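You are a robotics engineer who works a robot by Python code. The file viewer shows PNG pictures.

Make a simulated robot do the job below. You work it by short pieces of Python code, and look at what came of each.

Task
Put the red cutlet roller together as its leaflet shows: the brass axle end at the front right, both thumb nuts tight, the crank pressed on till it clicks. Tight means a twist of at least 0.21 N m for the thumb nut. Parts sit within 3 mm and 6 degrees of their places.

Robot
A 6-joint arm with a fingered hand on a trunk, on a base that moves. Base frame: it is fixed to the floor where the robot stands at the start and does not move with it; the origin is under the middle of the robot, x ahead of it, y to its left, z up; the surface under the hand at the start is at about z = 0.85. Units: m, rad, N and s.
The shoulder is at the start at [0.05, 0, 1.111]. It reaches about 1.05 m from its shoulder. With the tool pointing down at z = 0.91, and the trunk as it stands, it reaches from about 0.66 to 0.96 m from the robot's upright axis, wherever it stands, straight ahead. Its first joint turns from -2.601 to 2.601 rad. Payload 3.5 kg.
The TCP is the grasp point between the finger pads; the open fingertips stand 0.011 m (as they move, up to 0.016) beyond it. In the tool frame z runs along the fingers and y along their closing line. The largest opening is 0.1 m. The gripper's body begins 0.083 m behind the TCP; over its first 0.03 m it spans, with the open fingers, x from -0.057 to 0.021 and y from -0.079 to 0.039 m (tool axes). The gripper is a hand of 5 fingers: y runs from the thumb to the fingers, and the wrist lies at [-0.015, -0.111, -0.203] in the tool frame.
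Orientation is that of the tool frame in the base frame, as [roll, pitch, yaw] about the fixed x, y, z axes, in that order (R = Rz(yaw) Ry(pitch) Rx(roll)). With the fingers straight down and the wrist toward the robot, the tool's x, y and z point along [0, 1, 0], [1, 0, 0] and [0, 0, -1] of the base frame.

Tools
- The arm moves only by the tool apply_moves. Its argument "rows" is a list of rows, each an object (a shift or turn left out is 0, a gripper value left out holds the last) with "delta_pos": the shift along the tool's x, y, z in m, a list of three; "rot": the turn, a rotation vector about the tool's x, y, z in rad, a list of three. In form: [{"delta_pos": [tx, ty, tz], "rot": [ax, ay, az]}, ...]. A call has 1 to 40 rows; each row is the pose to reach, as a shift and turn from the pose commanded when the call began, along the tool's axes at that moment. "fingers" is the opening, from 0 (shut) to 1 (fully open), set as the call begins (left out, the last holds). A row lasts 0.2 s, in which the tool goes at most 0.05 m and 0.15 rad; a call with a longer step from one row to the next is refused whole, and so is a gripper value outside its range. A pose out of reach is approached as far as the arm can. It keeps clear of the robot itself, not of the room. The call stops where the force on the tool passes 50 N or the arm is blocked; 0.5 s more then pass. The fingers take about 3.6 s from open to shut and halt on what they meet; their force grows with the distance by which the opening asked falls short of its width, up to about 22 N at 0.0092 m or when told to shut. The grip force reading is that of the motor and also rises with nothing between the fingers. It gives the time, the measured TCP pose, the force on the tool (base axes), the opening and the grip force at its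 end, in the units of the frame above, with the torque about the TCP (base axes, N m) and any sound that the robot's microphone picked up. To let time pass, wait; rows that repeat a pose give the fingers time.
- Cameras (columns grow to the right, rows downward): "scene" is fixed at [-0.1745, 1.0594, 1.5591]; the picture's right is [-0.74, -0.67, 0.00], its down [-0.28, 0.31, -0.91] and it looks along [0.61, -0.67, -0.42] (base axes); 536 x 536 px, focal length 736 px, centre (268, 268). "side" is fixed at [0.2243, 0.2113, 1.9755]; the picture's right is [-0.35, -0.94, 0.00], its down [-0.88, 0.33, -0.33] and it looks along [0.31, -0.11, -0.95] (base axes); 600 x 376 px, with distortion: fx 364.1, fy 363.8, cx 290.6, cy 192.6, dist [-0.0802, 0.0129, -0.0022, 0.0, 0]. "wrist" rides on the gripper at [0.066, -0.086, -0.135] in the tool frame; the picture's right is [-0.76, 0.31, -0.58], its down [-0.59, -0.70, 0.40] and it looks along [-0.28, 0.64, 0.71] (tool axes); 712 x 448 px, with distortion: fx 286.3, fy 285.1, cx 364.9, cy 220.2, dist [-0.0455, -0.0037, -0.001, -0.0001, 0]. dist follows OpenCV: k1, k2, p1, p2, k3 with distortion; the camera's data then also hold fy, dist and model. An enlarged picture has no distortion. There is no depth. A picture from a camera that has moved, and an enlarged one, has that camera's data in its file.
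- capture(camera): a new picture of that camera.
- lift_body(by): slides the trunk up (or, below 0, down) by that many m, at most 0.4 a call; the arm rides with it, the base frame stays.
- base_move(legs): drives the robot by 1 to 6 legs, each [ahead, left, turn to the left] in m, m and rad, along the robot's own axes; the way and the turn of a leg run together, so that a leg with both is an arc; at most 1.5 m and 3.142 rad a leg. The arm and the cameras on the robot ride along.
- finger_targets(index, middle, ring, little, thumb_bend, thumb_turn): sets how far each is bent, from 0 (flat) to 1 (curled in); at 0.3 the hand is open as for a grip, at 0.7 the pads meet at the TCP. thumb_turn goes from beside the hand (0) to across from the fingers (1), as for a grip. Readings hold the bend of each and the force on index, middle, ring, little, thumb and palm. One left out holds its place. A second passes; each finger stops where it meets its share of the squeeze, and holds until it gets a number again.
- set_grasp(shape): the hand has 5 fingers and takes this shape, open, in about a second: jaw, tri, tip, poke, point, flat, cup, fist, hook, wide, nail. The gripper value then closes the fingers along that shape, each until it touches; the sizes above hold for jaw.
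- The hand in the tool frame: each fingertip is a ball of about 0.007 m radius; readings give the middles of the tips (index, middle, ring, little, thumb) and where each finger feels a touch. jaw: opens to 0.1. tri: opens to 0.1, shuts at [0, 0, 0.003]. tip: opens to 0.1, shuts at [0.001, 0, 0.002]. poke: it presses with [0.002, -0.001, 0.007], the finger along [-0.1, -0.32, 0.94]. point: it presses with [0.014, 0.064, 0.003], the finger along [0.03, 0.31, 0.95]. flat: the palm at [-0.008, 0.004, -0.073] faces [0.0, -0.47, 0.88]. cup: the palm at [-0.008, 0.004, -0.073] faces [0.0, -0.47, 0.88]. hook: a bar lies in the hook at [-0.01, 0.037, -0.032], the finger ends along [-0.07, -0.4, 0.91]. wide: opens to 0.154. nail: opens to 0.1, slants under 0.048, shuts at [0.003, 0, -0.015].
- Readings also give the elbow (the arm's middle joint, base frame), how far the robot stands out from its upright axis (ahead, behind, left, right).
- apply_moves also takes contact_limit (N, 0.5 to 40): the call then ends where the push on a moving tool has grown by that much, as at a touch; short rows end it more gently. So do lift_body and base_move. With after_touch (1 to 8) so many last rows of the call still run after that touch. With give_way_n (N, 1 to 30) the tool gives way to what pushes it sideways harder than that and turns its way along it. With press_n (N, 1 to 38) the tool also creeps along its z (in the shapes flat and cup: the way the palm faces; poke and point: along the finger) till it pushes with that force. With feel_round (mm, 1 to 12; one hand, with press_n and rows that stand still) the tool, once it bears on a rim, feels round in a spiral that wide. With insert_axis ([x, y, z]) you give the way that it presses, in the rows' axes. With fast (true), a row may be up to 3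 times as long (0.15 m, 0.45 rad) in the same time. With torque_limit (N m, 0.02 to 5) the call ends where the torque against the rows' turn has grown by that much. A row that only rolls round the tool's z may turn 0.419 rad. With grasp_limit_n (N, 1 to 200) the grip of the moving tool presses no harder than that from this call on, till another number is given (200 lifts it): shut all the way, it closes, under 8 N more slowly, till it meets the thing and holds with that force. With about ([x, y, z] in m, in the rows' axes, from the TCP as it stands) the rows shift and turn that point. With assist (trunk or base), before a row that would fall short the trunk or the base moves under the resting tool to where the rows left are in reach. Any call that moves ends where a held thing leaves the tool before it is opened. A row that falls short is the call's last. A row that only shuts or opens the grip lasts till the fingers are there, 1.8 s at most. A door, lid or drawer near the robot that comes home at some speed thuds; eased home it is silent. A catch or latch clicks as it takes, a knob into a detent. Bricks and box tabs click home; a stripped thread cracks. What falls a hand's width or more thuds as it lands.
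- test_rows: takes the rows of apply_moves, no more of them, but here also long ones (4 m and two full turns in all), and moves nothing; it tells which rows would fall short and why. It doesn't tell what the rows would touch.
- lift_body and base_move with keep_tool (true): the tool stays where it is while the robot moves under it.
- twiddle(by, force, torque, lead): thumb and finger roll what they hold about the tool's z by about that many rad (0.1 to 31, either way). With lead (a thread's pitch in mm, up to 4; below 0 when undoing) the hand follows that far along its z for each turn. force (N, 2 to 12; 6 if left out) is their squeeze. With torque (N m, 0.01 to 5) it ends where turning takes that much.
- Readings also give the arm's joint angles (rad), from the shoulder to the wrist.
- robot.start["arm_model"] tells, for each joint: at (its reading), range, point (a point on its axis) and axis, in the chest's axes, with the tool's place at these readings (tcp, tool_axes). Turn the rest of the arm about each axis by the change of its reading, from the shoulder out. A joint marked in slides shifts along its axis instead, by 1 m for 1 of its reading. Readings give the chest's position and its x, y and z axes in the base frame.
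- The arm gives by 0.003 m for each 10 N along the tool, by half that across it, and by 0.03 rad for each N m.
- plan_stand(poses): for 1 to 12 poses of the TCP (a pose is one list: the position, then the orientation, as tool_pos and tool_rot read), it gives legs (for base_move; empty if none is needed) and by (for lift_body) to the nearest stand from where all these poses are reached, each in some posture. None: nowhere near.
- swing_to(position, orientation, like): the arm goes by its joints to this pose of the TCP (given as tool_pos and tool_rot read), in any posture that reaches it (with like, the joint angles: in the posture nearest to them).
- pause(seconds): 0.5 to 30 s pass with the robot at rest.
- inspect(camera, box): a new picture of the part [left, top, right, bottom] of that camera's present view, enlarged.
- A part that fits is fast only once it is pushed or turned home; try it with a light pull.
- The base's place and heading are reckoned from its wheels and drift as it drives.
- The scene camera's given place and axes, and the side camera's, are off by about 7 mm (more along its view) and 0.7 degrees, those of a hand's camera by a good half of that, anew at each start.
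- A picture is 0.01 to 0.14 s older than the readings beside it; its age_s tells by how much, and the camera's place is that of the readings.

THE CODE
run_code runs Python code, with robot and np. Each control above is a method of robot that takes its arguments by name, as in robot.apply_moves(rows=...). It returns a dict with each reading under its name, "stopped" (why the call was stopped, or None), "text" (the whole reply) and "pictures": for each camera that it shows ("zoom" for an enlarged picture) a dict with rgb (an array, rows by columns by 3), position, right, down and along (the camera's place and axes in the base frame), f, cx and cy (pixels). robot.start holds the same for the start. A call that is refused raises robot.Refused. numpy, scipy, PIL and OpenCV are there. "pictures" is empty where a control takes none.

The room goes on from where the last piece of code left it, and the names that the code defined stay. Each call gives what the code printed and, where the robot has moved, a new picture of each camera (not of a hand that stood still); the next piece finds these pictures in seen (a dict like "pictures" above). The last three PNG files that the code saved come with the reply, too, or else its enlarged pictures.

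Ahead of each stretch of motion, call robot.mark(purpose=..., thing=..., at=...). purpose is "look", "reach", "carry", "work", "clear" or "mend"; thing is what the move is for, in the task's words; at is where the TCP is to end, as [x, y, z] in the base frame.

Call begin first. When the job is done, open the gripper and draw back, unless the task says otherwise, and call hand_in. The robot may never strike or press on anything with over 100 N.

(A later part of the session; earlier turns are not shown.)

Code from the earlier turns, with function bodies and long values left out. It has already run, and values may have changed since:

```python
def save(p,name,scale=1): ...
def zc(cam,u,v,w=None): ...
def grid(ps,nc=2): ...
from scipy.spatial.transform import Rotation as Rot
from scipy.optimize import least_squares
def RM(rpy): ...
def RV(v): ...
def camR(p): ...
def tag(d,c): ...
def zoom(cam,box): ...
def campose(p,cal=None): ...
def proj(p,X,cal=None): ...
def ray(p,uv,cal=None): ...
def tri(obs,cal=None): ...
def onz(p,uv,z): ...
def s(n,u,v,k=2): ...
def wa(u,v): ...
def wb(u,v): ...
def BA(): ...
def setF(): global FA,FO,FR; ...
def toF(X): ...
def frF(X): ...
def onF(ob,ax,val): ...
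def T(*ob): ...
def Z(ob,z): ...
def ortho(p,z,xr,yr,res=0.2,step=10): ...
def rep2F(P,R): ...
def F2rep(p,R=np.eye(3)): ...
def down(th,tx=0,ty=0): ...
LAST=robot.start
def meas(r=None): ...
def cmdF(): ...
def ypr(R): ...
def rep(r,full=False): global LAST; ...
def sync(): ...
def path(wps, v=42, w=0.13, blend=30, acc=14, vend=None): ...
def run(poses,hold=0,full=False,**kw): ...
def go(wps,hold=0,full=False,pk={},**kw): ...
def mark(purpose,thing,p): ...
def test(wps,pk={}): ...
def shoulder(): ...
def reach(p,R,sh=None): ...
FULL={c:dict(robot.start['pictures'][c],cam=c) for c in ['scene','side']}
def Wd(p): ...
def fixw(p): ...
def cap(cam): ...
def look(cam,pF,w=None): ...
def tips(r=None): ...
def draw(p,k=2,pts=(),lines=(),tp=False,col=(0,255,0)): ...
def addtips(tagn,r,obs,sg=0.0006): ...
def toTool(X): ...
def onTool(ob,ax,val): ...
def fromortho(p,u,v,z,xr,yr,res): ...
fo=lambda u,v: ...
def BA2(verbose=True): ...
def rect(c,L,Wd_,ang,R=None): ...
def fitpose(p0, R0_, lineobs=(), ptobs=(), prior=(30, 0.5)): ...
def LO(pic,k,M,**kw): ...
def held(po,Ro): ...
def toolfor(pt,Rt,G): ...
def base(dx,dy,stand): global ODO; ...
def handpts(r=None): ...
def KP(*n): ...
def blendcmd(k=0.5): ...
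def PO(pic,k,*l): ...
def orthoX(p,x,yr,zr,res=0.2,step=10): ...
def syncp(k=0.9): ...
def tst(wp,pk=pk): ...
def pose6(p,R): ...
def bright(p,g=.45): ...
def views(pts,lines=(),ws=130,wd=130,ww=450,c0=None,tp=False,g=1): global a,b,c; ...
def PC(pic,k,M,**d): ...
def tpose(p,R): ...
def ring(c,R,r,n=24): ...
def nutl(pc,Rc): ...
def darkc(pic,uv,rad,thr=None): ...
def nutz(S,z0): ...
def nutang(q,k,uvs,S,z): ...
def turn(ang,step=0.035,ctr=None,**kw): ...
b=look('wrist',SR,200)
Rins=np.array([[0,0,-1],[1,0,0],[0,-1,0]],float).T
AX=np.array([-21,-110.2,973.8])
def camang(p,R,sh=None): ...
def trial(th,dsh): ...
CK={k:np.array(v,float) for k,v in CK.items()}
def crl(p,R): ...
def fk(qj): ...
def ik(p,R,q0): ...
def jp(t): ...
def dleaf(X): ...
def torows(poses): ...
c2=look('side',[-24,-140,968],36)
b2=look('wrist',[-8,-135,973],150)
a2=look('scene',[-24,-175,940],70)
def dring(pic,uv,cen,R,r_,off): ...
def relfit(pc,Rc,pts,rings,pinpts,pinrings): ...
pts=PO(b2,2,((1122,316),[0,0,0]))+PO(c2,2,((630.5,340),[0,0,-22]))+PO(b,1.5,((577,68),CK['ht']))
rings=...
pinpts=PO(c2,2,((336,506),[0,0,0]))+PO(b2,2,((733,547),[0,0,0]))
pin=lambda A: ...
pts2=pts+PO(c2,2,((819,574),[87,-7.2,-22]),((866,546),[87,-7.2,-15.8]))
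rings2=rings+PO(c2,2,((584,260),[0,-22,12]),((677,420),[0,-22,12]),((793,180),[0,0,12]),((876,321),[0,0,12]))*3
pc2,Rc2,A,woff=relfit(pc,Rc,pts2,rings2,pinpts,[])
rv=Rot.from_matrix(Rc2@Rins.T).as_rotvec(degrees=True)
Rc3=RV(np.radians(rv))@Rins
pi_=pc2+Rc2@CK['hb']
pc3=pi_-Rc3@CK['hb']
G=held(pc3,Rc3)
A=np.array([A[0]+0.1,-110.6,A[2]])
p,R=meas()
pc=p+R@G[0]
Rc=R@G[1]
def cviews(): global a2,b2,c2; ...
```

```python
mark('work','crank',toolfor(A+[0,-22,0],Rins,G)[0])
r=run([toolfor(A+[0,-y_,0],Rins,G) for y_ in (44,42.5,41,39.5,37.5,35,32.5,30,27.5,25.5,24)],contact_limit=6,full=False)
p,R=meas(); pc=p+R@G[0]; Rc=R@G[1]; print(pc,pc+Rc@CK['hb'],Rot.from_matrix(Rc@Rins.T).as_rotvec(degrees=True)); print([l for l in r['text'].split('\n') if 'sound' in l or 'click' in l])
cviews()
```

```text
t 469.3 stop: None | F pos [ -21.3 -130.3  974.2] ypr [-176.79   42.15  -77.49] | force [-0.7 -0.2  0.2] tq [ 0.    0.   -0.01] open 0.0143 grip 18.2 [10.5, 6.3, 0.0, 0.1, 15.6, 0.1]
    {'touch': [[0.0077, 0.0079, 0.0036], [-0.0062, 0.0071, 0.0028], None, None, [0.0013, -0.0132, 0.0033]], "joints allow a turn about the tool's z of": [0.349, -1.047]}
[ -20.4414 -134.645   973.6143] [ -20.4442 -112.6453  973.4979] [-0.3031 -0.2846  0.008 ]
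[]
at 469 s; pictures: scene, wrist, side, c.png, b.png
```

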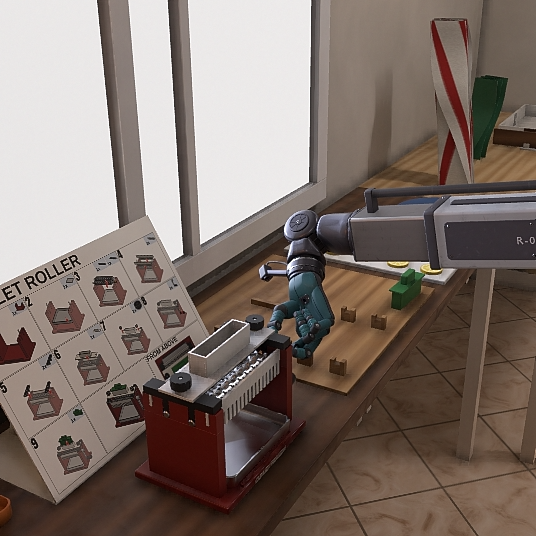

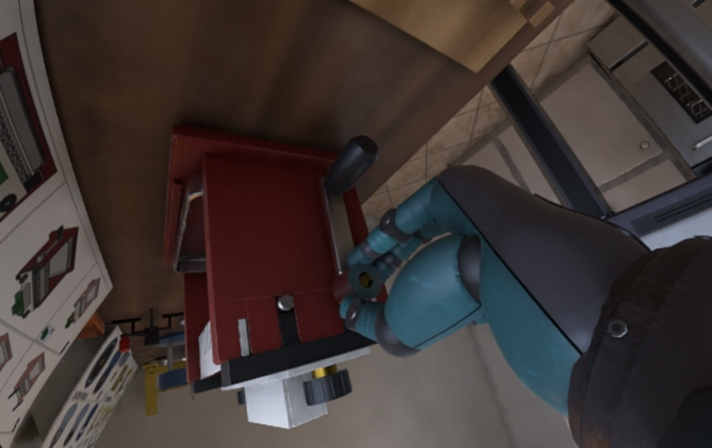

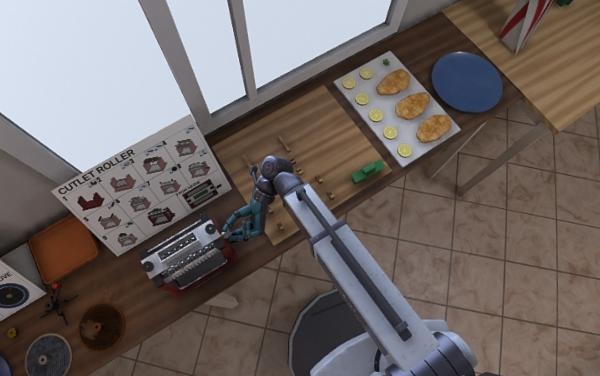

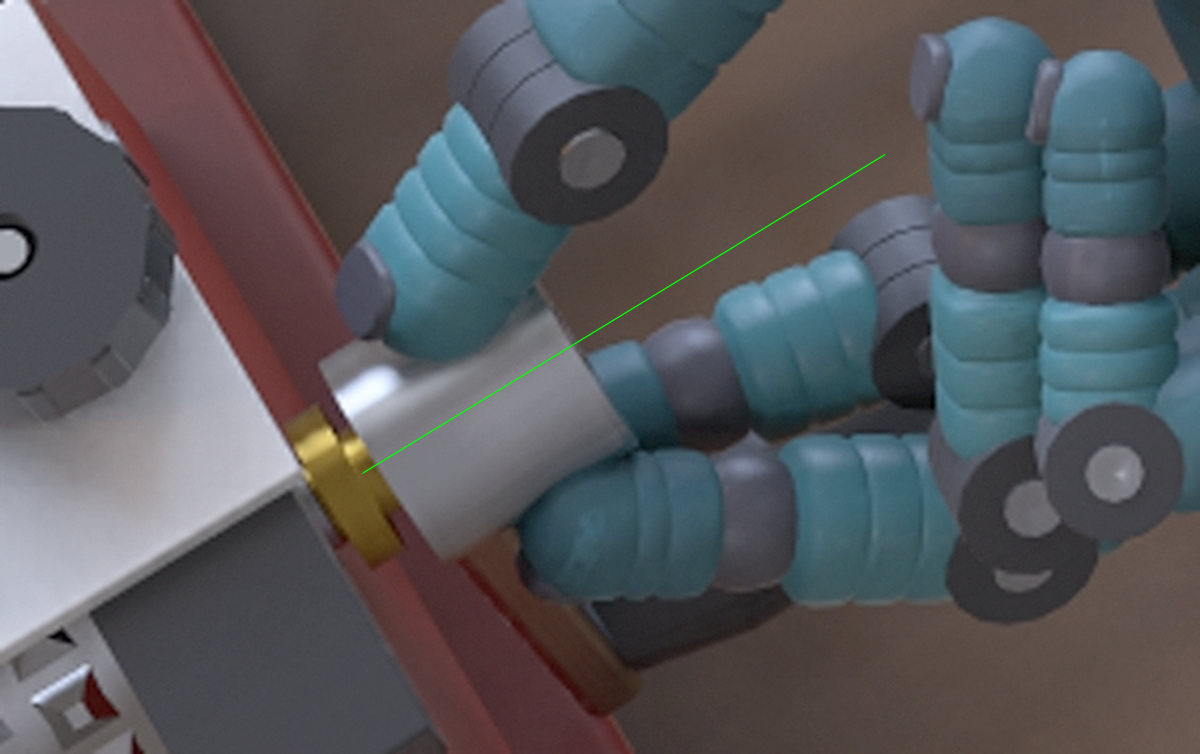

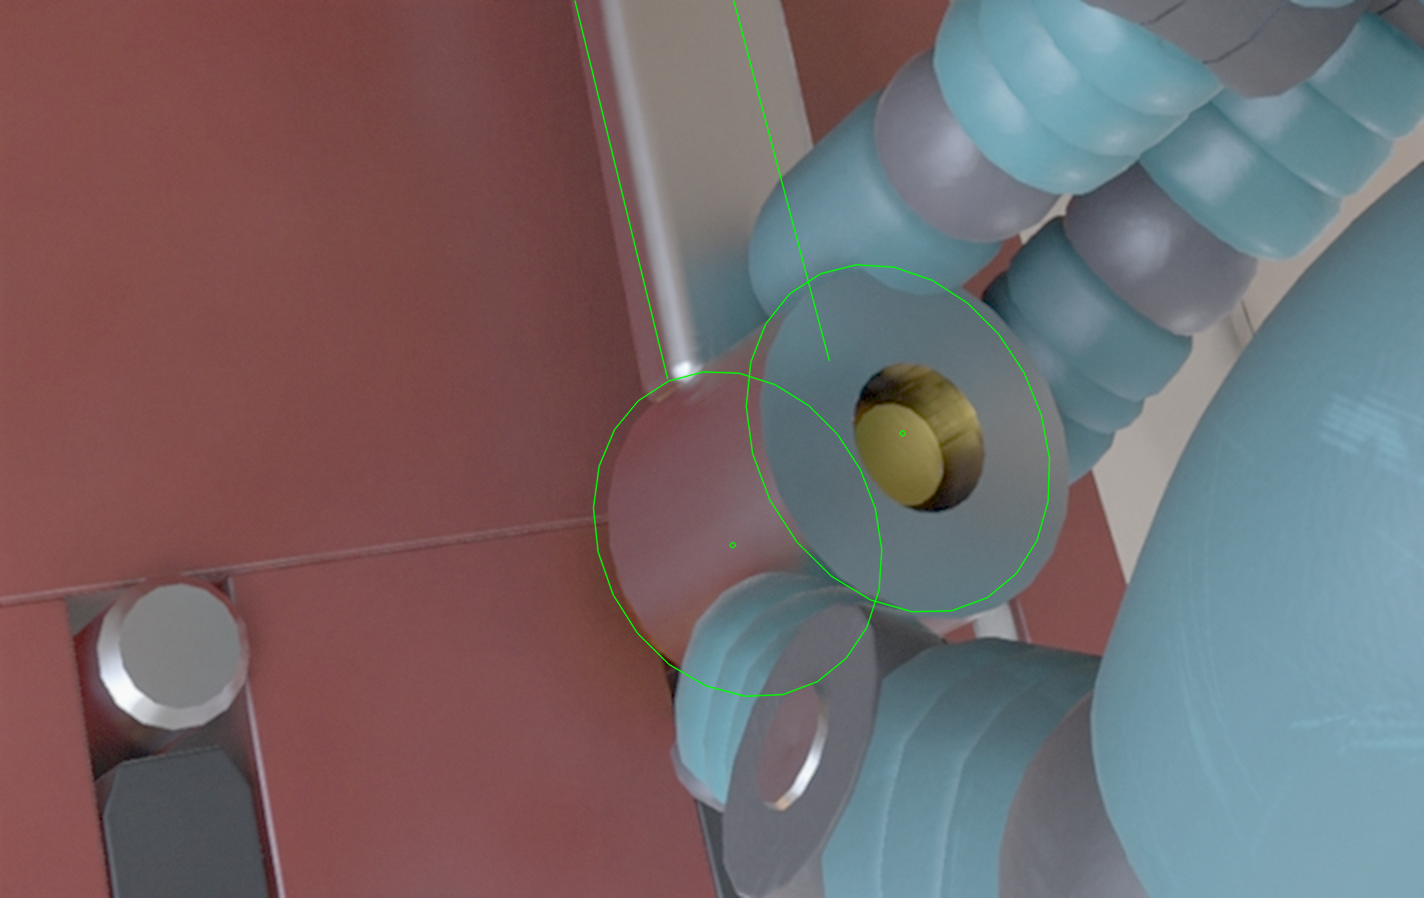

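```python
r=run([toolfor(A+[0,-y_,0],Rins,G) for y_ in (23,22,21,20,19,18,17)],contact_limit=14,grasp_limit_n=22,full=True)
p,R=meas(); pc=p+R@G[0]; Rc=R@G[1]; print(pc,pc+Rc@CK['hb'],Rot.from_matrix(Rc@Rins.T).as_rotvec(degrees=True))
cviews()
```

```text
t 471.2 stop: None | F pos [ -21.3 -127.6  974.5] ypr [-176.83   42.14  -77.55] | force [-0.7 -7.5 -1.1] tq [ 0.049 -0.011 -0.03 ] open 0.0104 grip 22.0 [14.1, 8.1, 0.0, 0.0, 20.9, 0.0]
    {'touch': [[0.0078, 0.0077, 0.0032], [-0.0074, 0.0067, 0.0028], None, None, [0.0011, -0.0131, 0.0032]], "joints allow a turn about the tool's z of": [0.349, -1.047], 'heard': 'snap'}
time_s: 471.2
tool_pos: [0.5, 0.2997, 0.9745]
tool_rot: [-1.655, 0.659, 0.133]
force: [0.9, -7.5, -1.1]
wrist_torque: [0.05, 0.0, -0.03]
opening: 0.0104
grasp_force: 22.0
shape: tri
bend: [0.66, 0.68, 1.0, 1.0, 0.65, 1.0]
finger forces: [14.1, 8.1, 0.0, 0.0, 20.9, 0.0]
fingertips: [[0.0091, 0.0119, 0.0032], [-0.0091, 0.0112, 0.0026], [-0.0228, -0.0198, -0.0539], [-0.031, -0.0168, -0.0621], [-0.0007, -0.017, 0.003]]
touch: [[0.0078, 0.0077, 0.0032], [-0.0074, 0.0067, 0.0028], -, -, [0.0011, -0.0131, 0.0032]]
joint angles: [-0.215, 1.367, 0.0, 0.113, 0.923, -1.806, 1.972]
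elbow: [0.4955, 0.0969, 1.1071]
joints allow a turn about the tool's z of: [0.349, -1.047]
trunk travel left (down, up): [-0.702, 0.008]
robot x, y, heading: [-0.025, -0.0044, -0.005]
stands out: [0.685, 0.326, 0.324, 0.31]
chest position: [-0.0261, -0.0045, 1.205]
chest axes: [[1.0, -0.0027, 0.0006], [0.0027, 1.0, -0.0002], [-0.0006, 0.0002, 1.0]]
heard: snap
   NOTE: off the aim by [ 0.2 -4.4 -0.2]
time_s: 471.2
tool_pos: [0.5, 0.2997, 0.9745]
tool_rot: [-1.655, 0.659, 0.133]
force: [0.9, -7.5, -1.1]
wrist_torque: [0.05, 0.0, -0.03]
opening: 0.0104
grasp_force: 22.0
shape: tri
bend: [0.66, 0.68, 1.0, 1.0, 0.65, 1.0]
finger forces: [14.1, 8.1, 0.0, 0.0, 20.9, 0.0]
fingertips: [[0.0091, 0.0119, 0.0032], [-0.0091, 0.0112, 0.0026], [-0.0228, -0.0198, -0.0539], [-0.031, -0.0168, -0.0621], [-0.000
[ -20.4723 -131.9761  973.9109] [ -20.4836 -109.9763  973.8118] [-0.2579 -0.2884  0.0301]
at 471 s; pictures: scene, wrist, side, c.png, b.png
```

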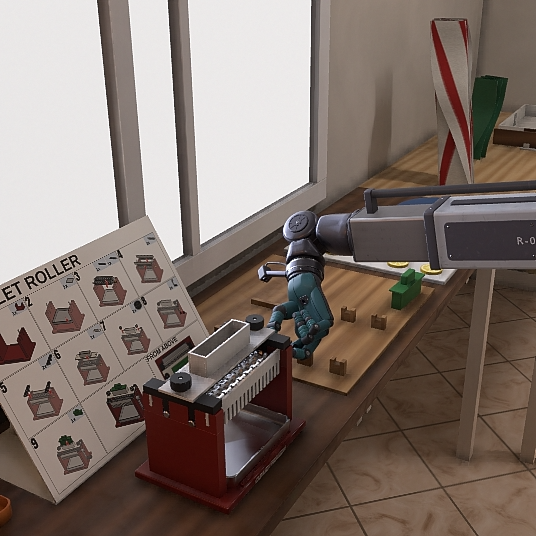

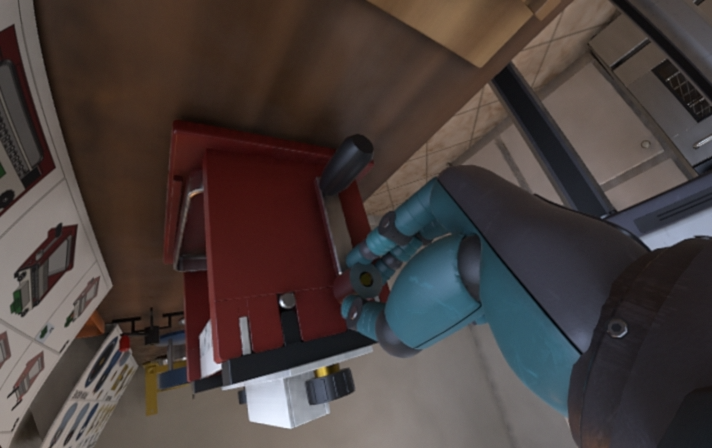

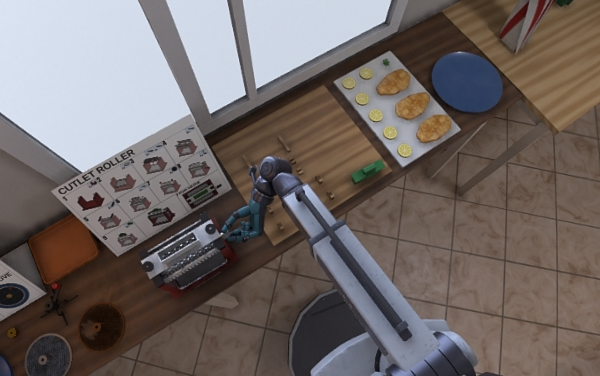

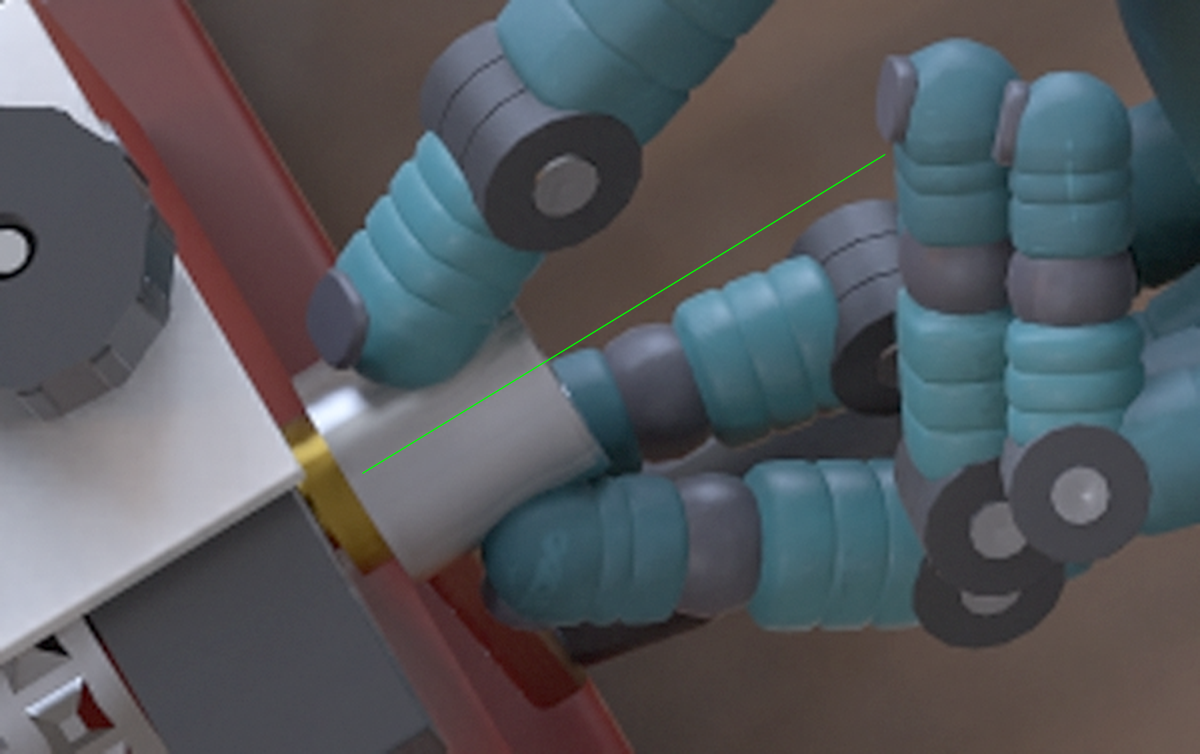

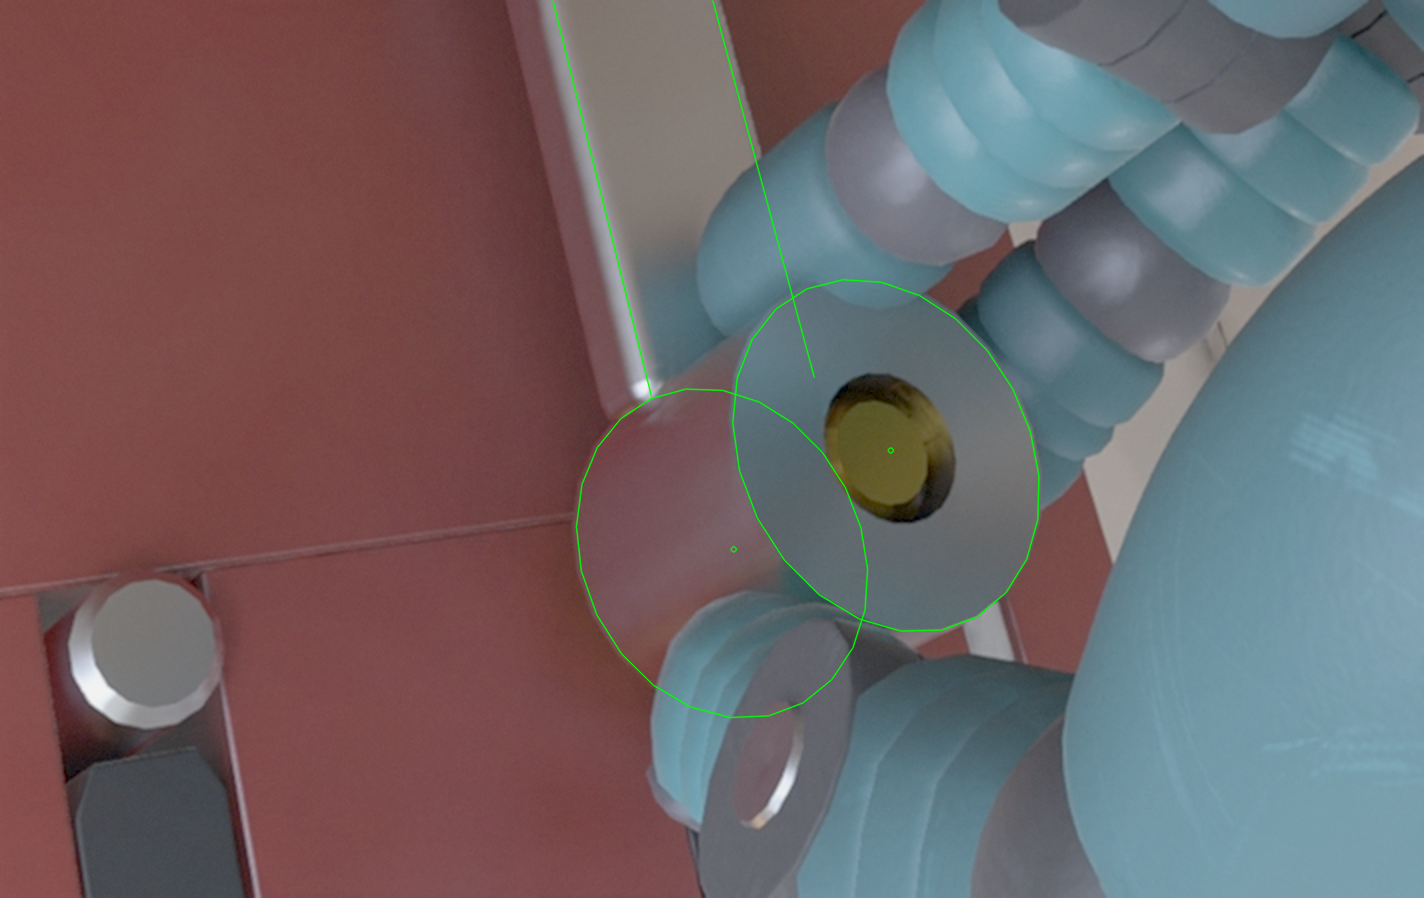

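```python
r=run([toolfor(A+[0,-y_,0],Rins,G) for y_ in (19.5,22,23.5,25,26.3)],hold=2)
p,R=meas(); pc=p+R@G[0]; Rc=R@G[1]; print(pc,pc+Rc@CK['hb'],Rot.from_matrix(Rc@Rins.T).as_rotvec(degrees=True))
cviews()
```

```text
t 472.6 stop: None | F pos [ -20.8 -129.9  975.3] ypr [-176.93   42.21  -77.63] | force [0.2 7.2 0. ] tq [ 0.022  0.006 -0.02 ] open 0.0104 grip 21.8 [13.7, 6.8, 0.0, 0.1, 19.6, 0.1]
    {'mean force': [-1.24, 7.62, 0.49], 'touch': [[0.0081, 0.0078, 0.0034], [-0.0064, 0.0057, 0.0037], None, None, [0.0009, -0.0135, 0.0027]], "joints allow a turn about the tool's z of": [0.349, -1.047]}
[ -19.9421 -134.2402  974.7065] [ -19.9483 -112.2403  974.6386] [-0.1769 -0.4099  0.0168]
at 473 s; pictures: scene, wrist, side, c.png, b.png
```

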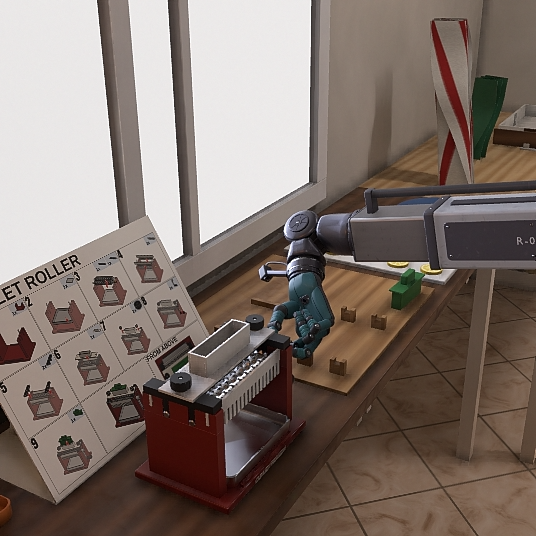

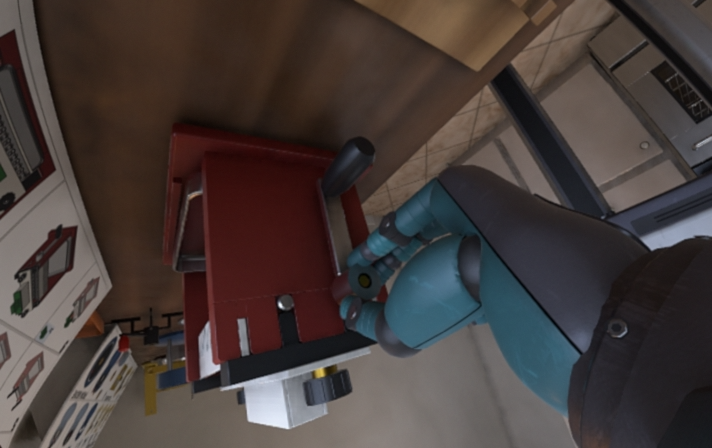

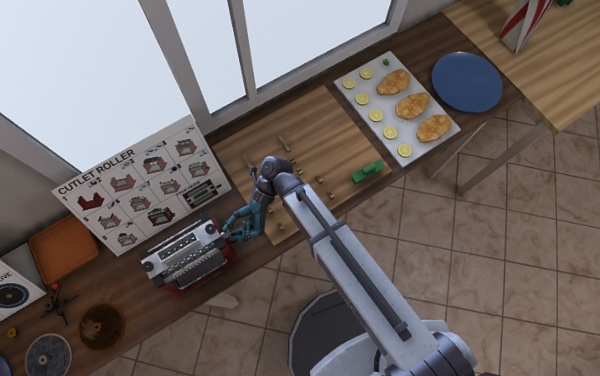

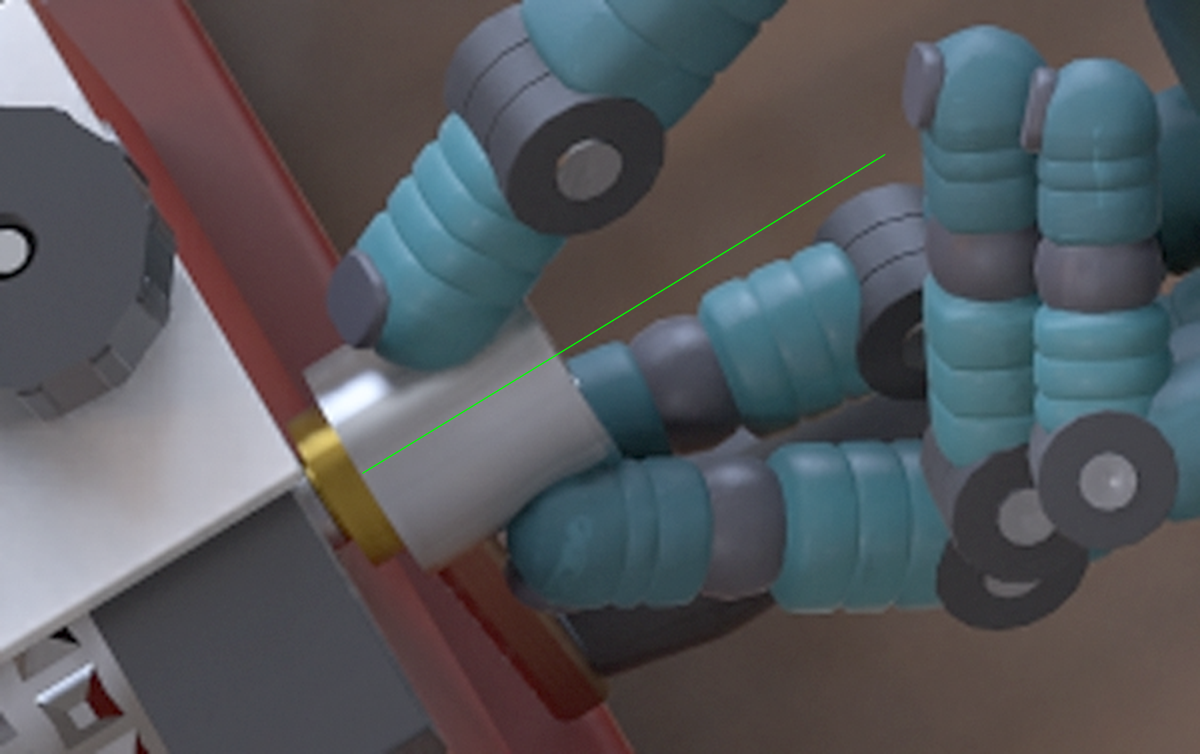

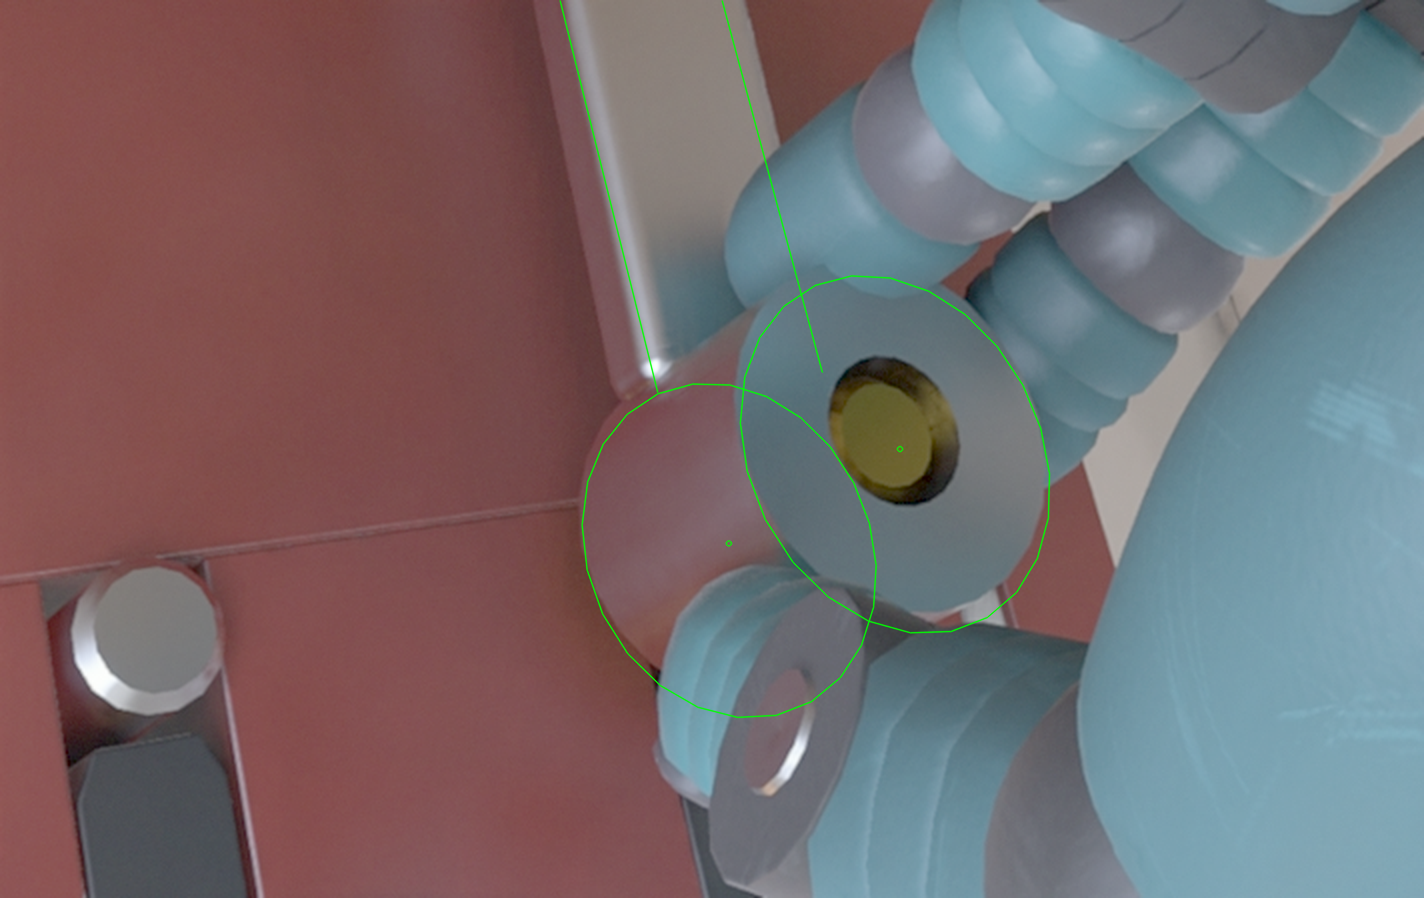

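```python
pr=toolfor(A+[0,-23.3,0],Rins,G); mark('clear','crank',pr[0]+[0,-40,10])
r=run([pr],hold=5,fingers=0.42); print(LAST['fingertips'])
FULL['scene']=cap('scene'); FULL['side']=cap('side')
c0=np.array([-65,-608,895.]); a=look('scene',c0,70); c=look('side',c0,60)
save(draw(bright(a,.8),2),'a.png'); save(draw(bright(c,.8),2),'c.png')
b=look('wrist',A+[0,-20,-30],400); save(draw(bright(b,.6),1.5,[],crl(A+[0,-22,0]+woff,Rins)),'b.png')
```

```text
t 474.2 stop: None | F pos [ -20.4 -130.1  974.9] ypr [-176.78   42.17  -77.36] | force [ 0.7 -0.6 -0.5] tq [0.018 0.037 0.02 ] open 0.0434 grip 0.0 [0.1, 0.0, 0.0, 0.0, 0.1, 0.0]
    {'mean force': [-0.54, 0.09, -0.14], "joints allow a turn about the tool's z of": [0.349, -1.047]}
[[0.0084, 0.0284, 0.0043], [-0.0093, 0.0279, 0.0031], [-0.0242, -0.0165, -0.043], [-0.0329, -0.0153, -0.0511], [0.0001, -0.029, 0.0032]]
at 474 s; pictures: scene, wrist, side, a.png, c.png, b.png
```

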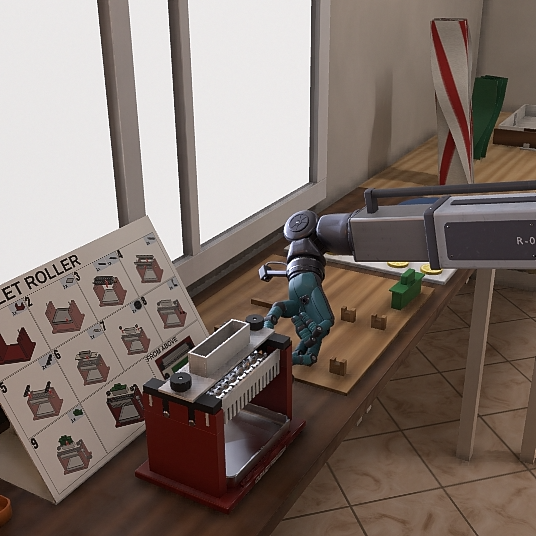

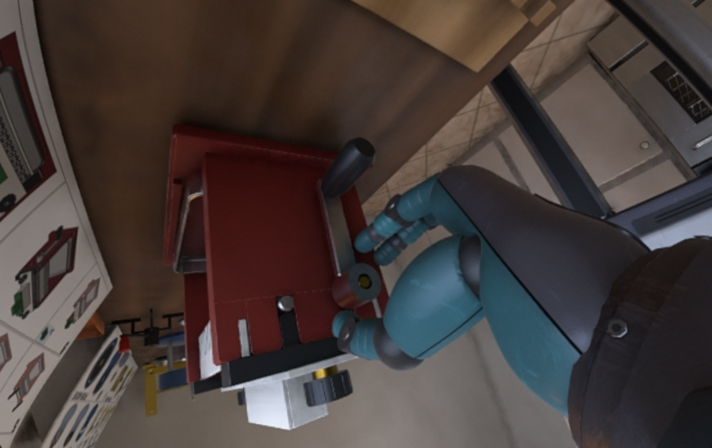

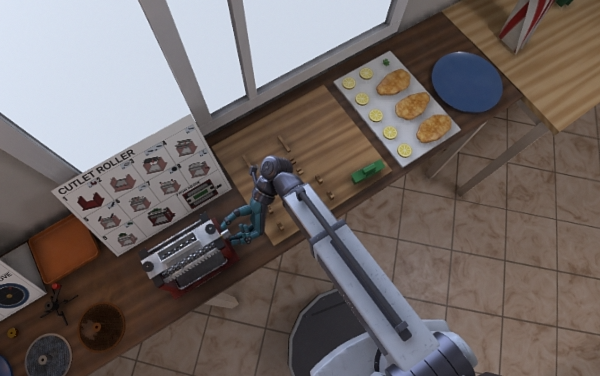

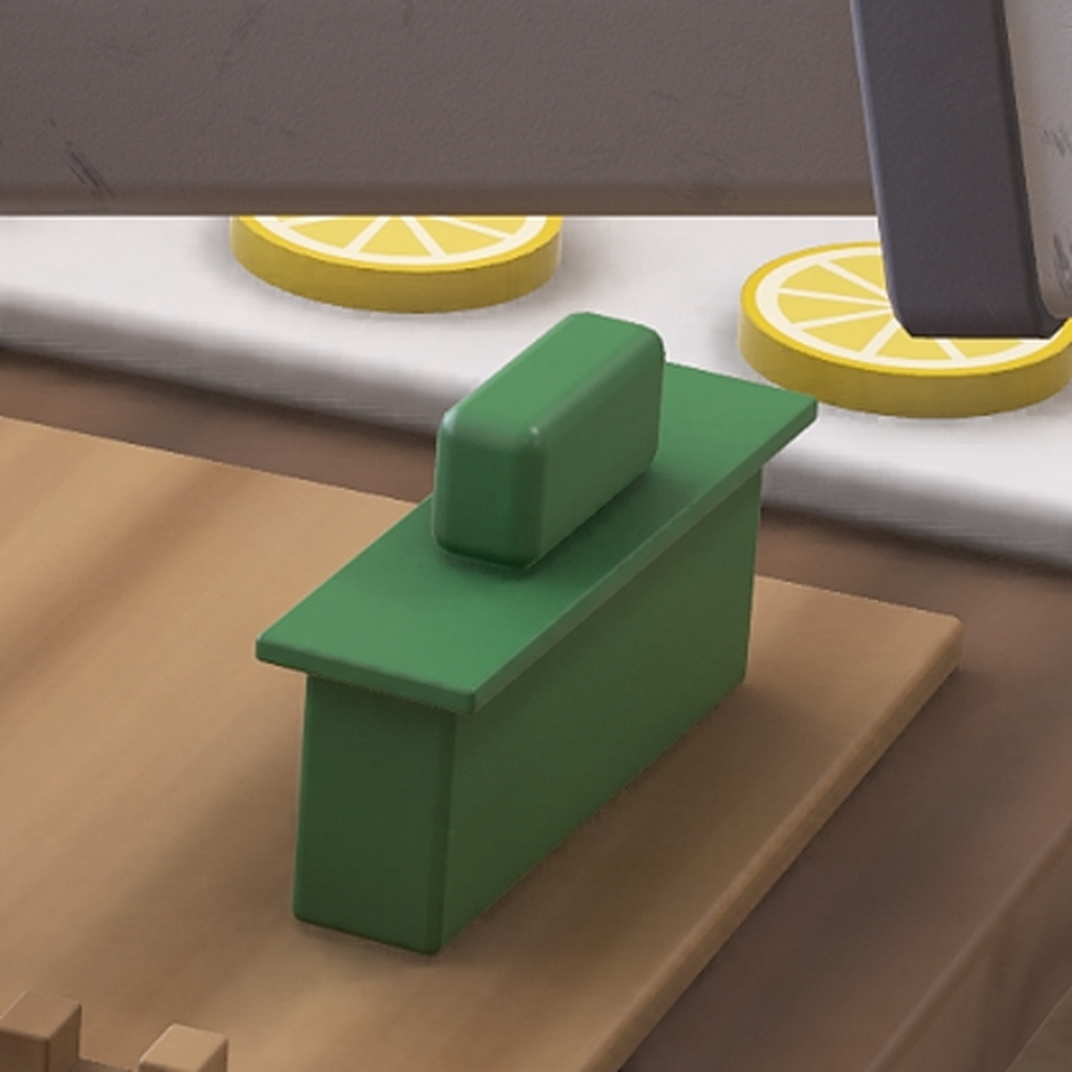

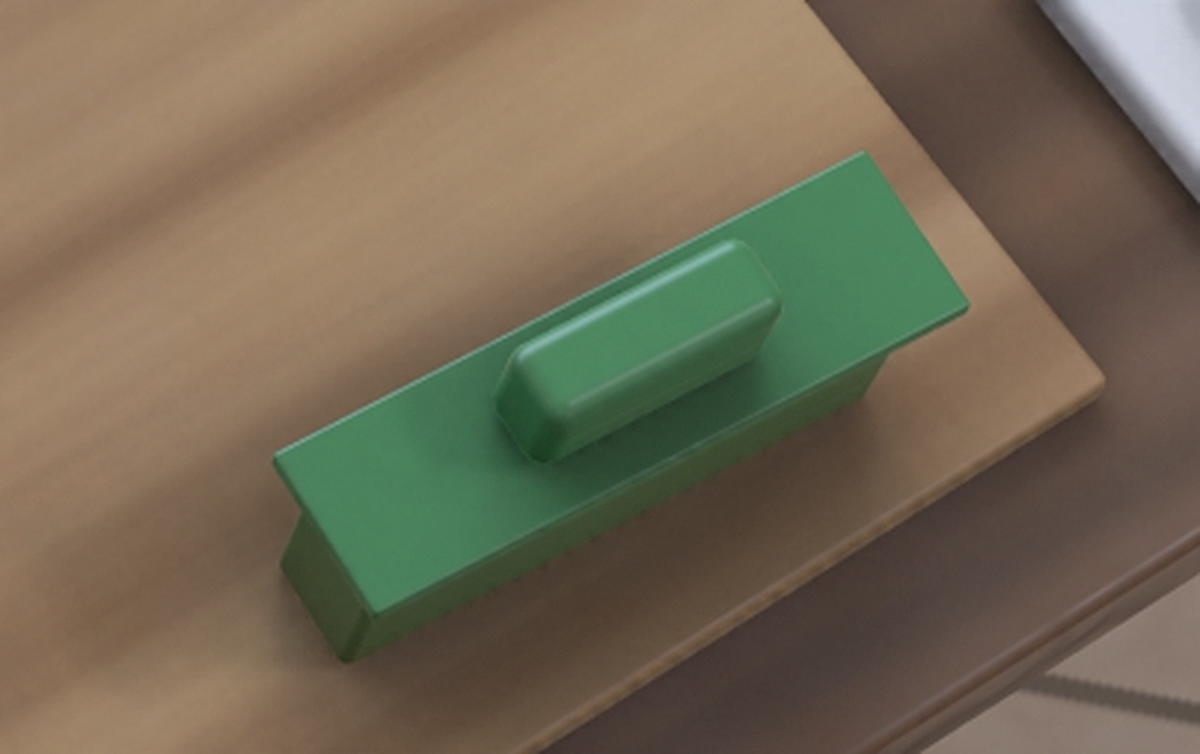

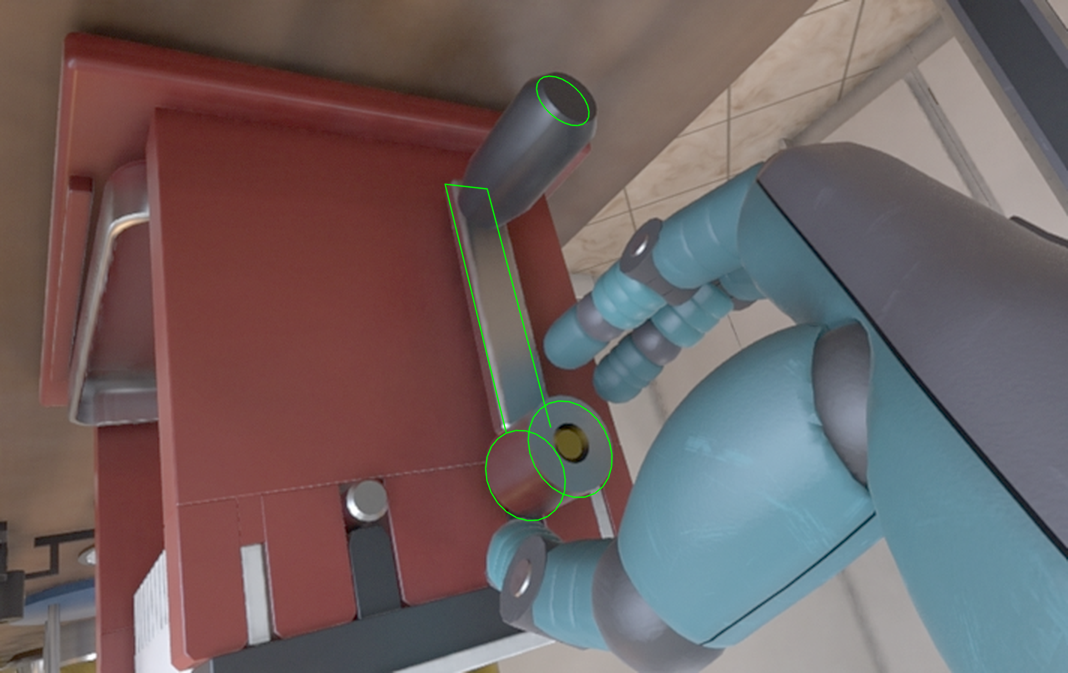

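```python
PU=dict(bl=[15.5,56.5,0],fl=[-15.5,56.5,0],br=[15.5,-56.5,0],fr=[-15.5,-56.5,0],dbl=[10.25,50.5,-43],dfl=[-10.25,50.5,-43],dfr=[-10.25,-50.5,-43],dbr=[10.25,-50.5,-43]); PU={k:np.array(v,float) for k,v in PU.items()}
ob=PC(a,2,PU,bl=(255,638),fl=(473,694),fr=(819,397),dbl=(291,920),dfl=(438,957),dfr=(746,682))+PC(c,2,PU,bl=(272,457),fl=(376,616),br=(863,149),fr=(971,304))
po,Ro=fitpose([-65,-608,900.4],RV([0,0,-.08]),(),ob)
yaw=Rot.from_matrix(Ro).as_euler('xyz',True)[2]; Ro=RV([0,0,np.radians(yaw)])
for tx in (0,4,7): print(tx,[reach(po+[2,0,z],down(yaw,tx)) for z in (15,40,80)])
Rg=down(yaw,6); pg=po+[1.5,-0.5,15.8]
p,R=cmdF()
p1=p+[0,-45,8]; q0=ik(p1,R,np.array(LAST['joint angles'])); ph=pg+[12,0,75]; q1=ik(ph,Rg,np.array([.4,1.5,0,.02,0.4,-1,-.7])); print(np.round(q0,2),np.round(q1,2))
wp=[(p1,R)]
for t in (.25,.5,.75):
    q_,R_=fk(q0+(q1-q0)*t); wp.append((q_+[0,0,25*np.sin(np.pi*t)],R_))
wp+=[(ph,Rg),(pg+[0,0,27],Rg)]
for w_ in wp: print(np.round(w_[0]),np.round(w_[0]+w_[1]@[66,-86,-135]))
pkp=dict(blend=35,acc=8,v=38,w=0.125,vend=6)
print(tst(wp,pkp),len(path(wp,**pkp)))
```

```text
pose [ -65.3 -607.6  900.6] rpy [-0.34  0.18 -4.64] sd [0.1 0.2 0.1] [0.1  0.18 0.08] res [ 1.5  1.1 -1.1  0.3 -1.2 -0.   2.9 -0.6 -1.3 -0.4 -1.3 -0.8  1.2 -0.5 -0.7 -1.2  1.   1.8 -1.2  0.8]
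0 [(484, 50), (480, 53), (476, 57)]
4 [(494, 54), (491, 57), (488, 61)]
7 [(503, 57), (500, 59), (497, 64)]
[-0.13  1.38 -0.    0.11  0.9  -1.88  1.93] [ 0.41  1.57 -0.    0.02  0.3  -1.11 -0.62]
[ -22. -175.  983.] [  79. -311. 1018.]
[  -1. -259. 1003.] [  76. -377. 1104.]
[  -1. -359. 1007.] [  31. -430. 1162.]
[ -17. -477.  996.] [ -39. -476. 1168.]
[ -52. -608.  991.] [-118. -537. 1135.]
[ -64. -608.  943.] [-130. -537. 1087.]
every row is in reach [(593, 108), (568, 98), (547, 88), (525, 76), (503, 64), (496, 59)]
True 29
at 474 s; pictures: scene, wrist, side
```

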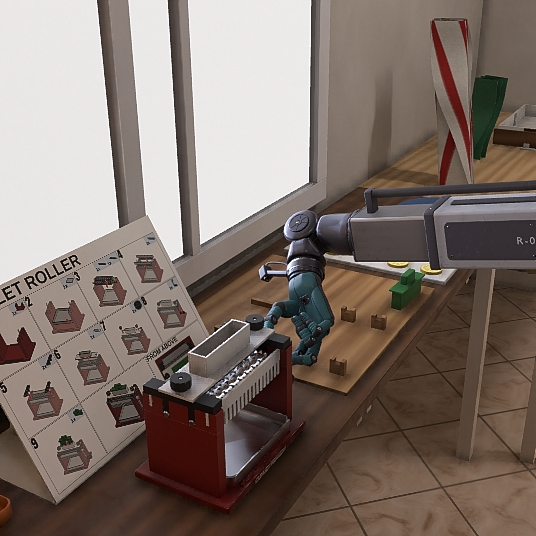

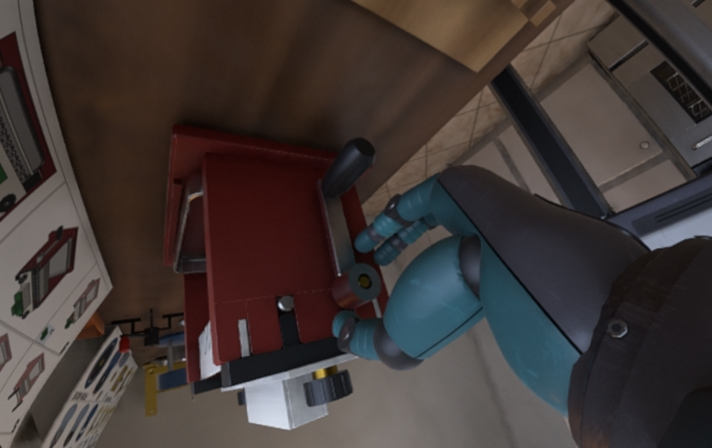

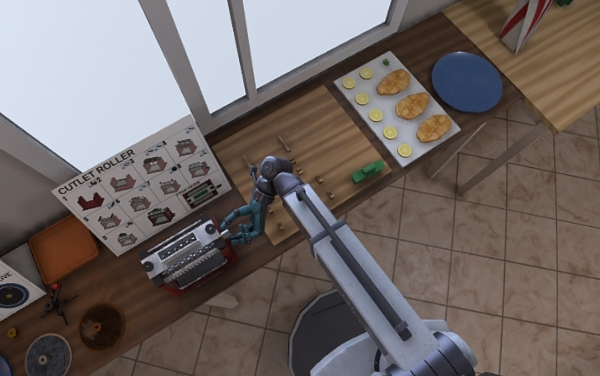

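```python
Rg=down(yaw,4); pg=po+[1.5,-0.5,16.3]; ph=pg+[12,0,75]
wp=wp[:4]+[(ph,Rg),(pg+[0,0,27],Rg)]
mark('reach','green pusher',pg)
if tst(wp,pkp): r=go(wp,pk=pkp)
syncp(); blendcmd(.4); print(LAST['fingertips'])
views([po+Ro@v for v in PU.values()],[],ws=90,wd=80,ww=400,c0=po+[0,0,15],tp=True,g=.8)
```

```text
every row is in reach [(593, 108), (568, 98), (547, 88), (525, 76), (497, 62), (490, 57)]
t 480.5 stop: None | F pos [ -63.5 -609.4  945.2] ypr [-4.67  3.53 -0.06] | force [ 0.1 -0.2 -0.8] tq [-0.004 -0.02   0.   ] open 0.0434 grip 0.0 [0.1, 0.0, 0.0, 0.1, 0.1, 0.1]
    {"joints allow a turn about the tool's z of": [0.0, -1.745]}
[[0.0084, 0.0284, 0.0043], [-0.0093, 0.0279, 0.0031], [-0.0227, -0.0167, -0.0414], [-0.0327, -0.0162, -0.0491], [0.0001, -0.029, 0.0032]]
at 480 s; pictures: scene, wrist, side, a.png, b.png, c.png
```

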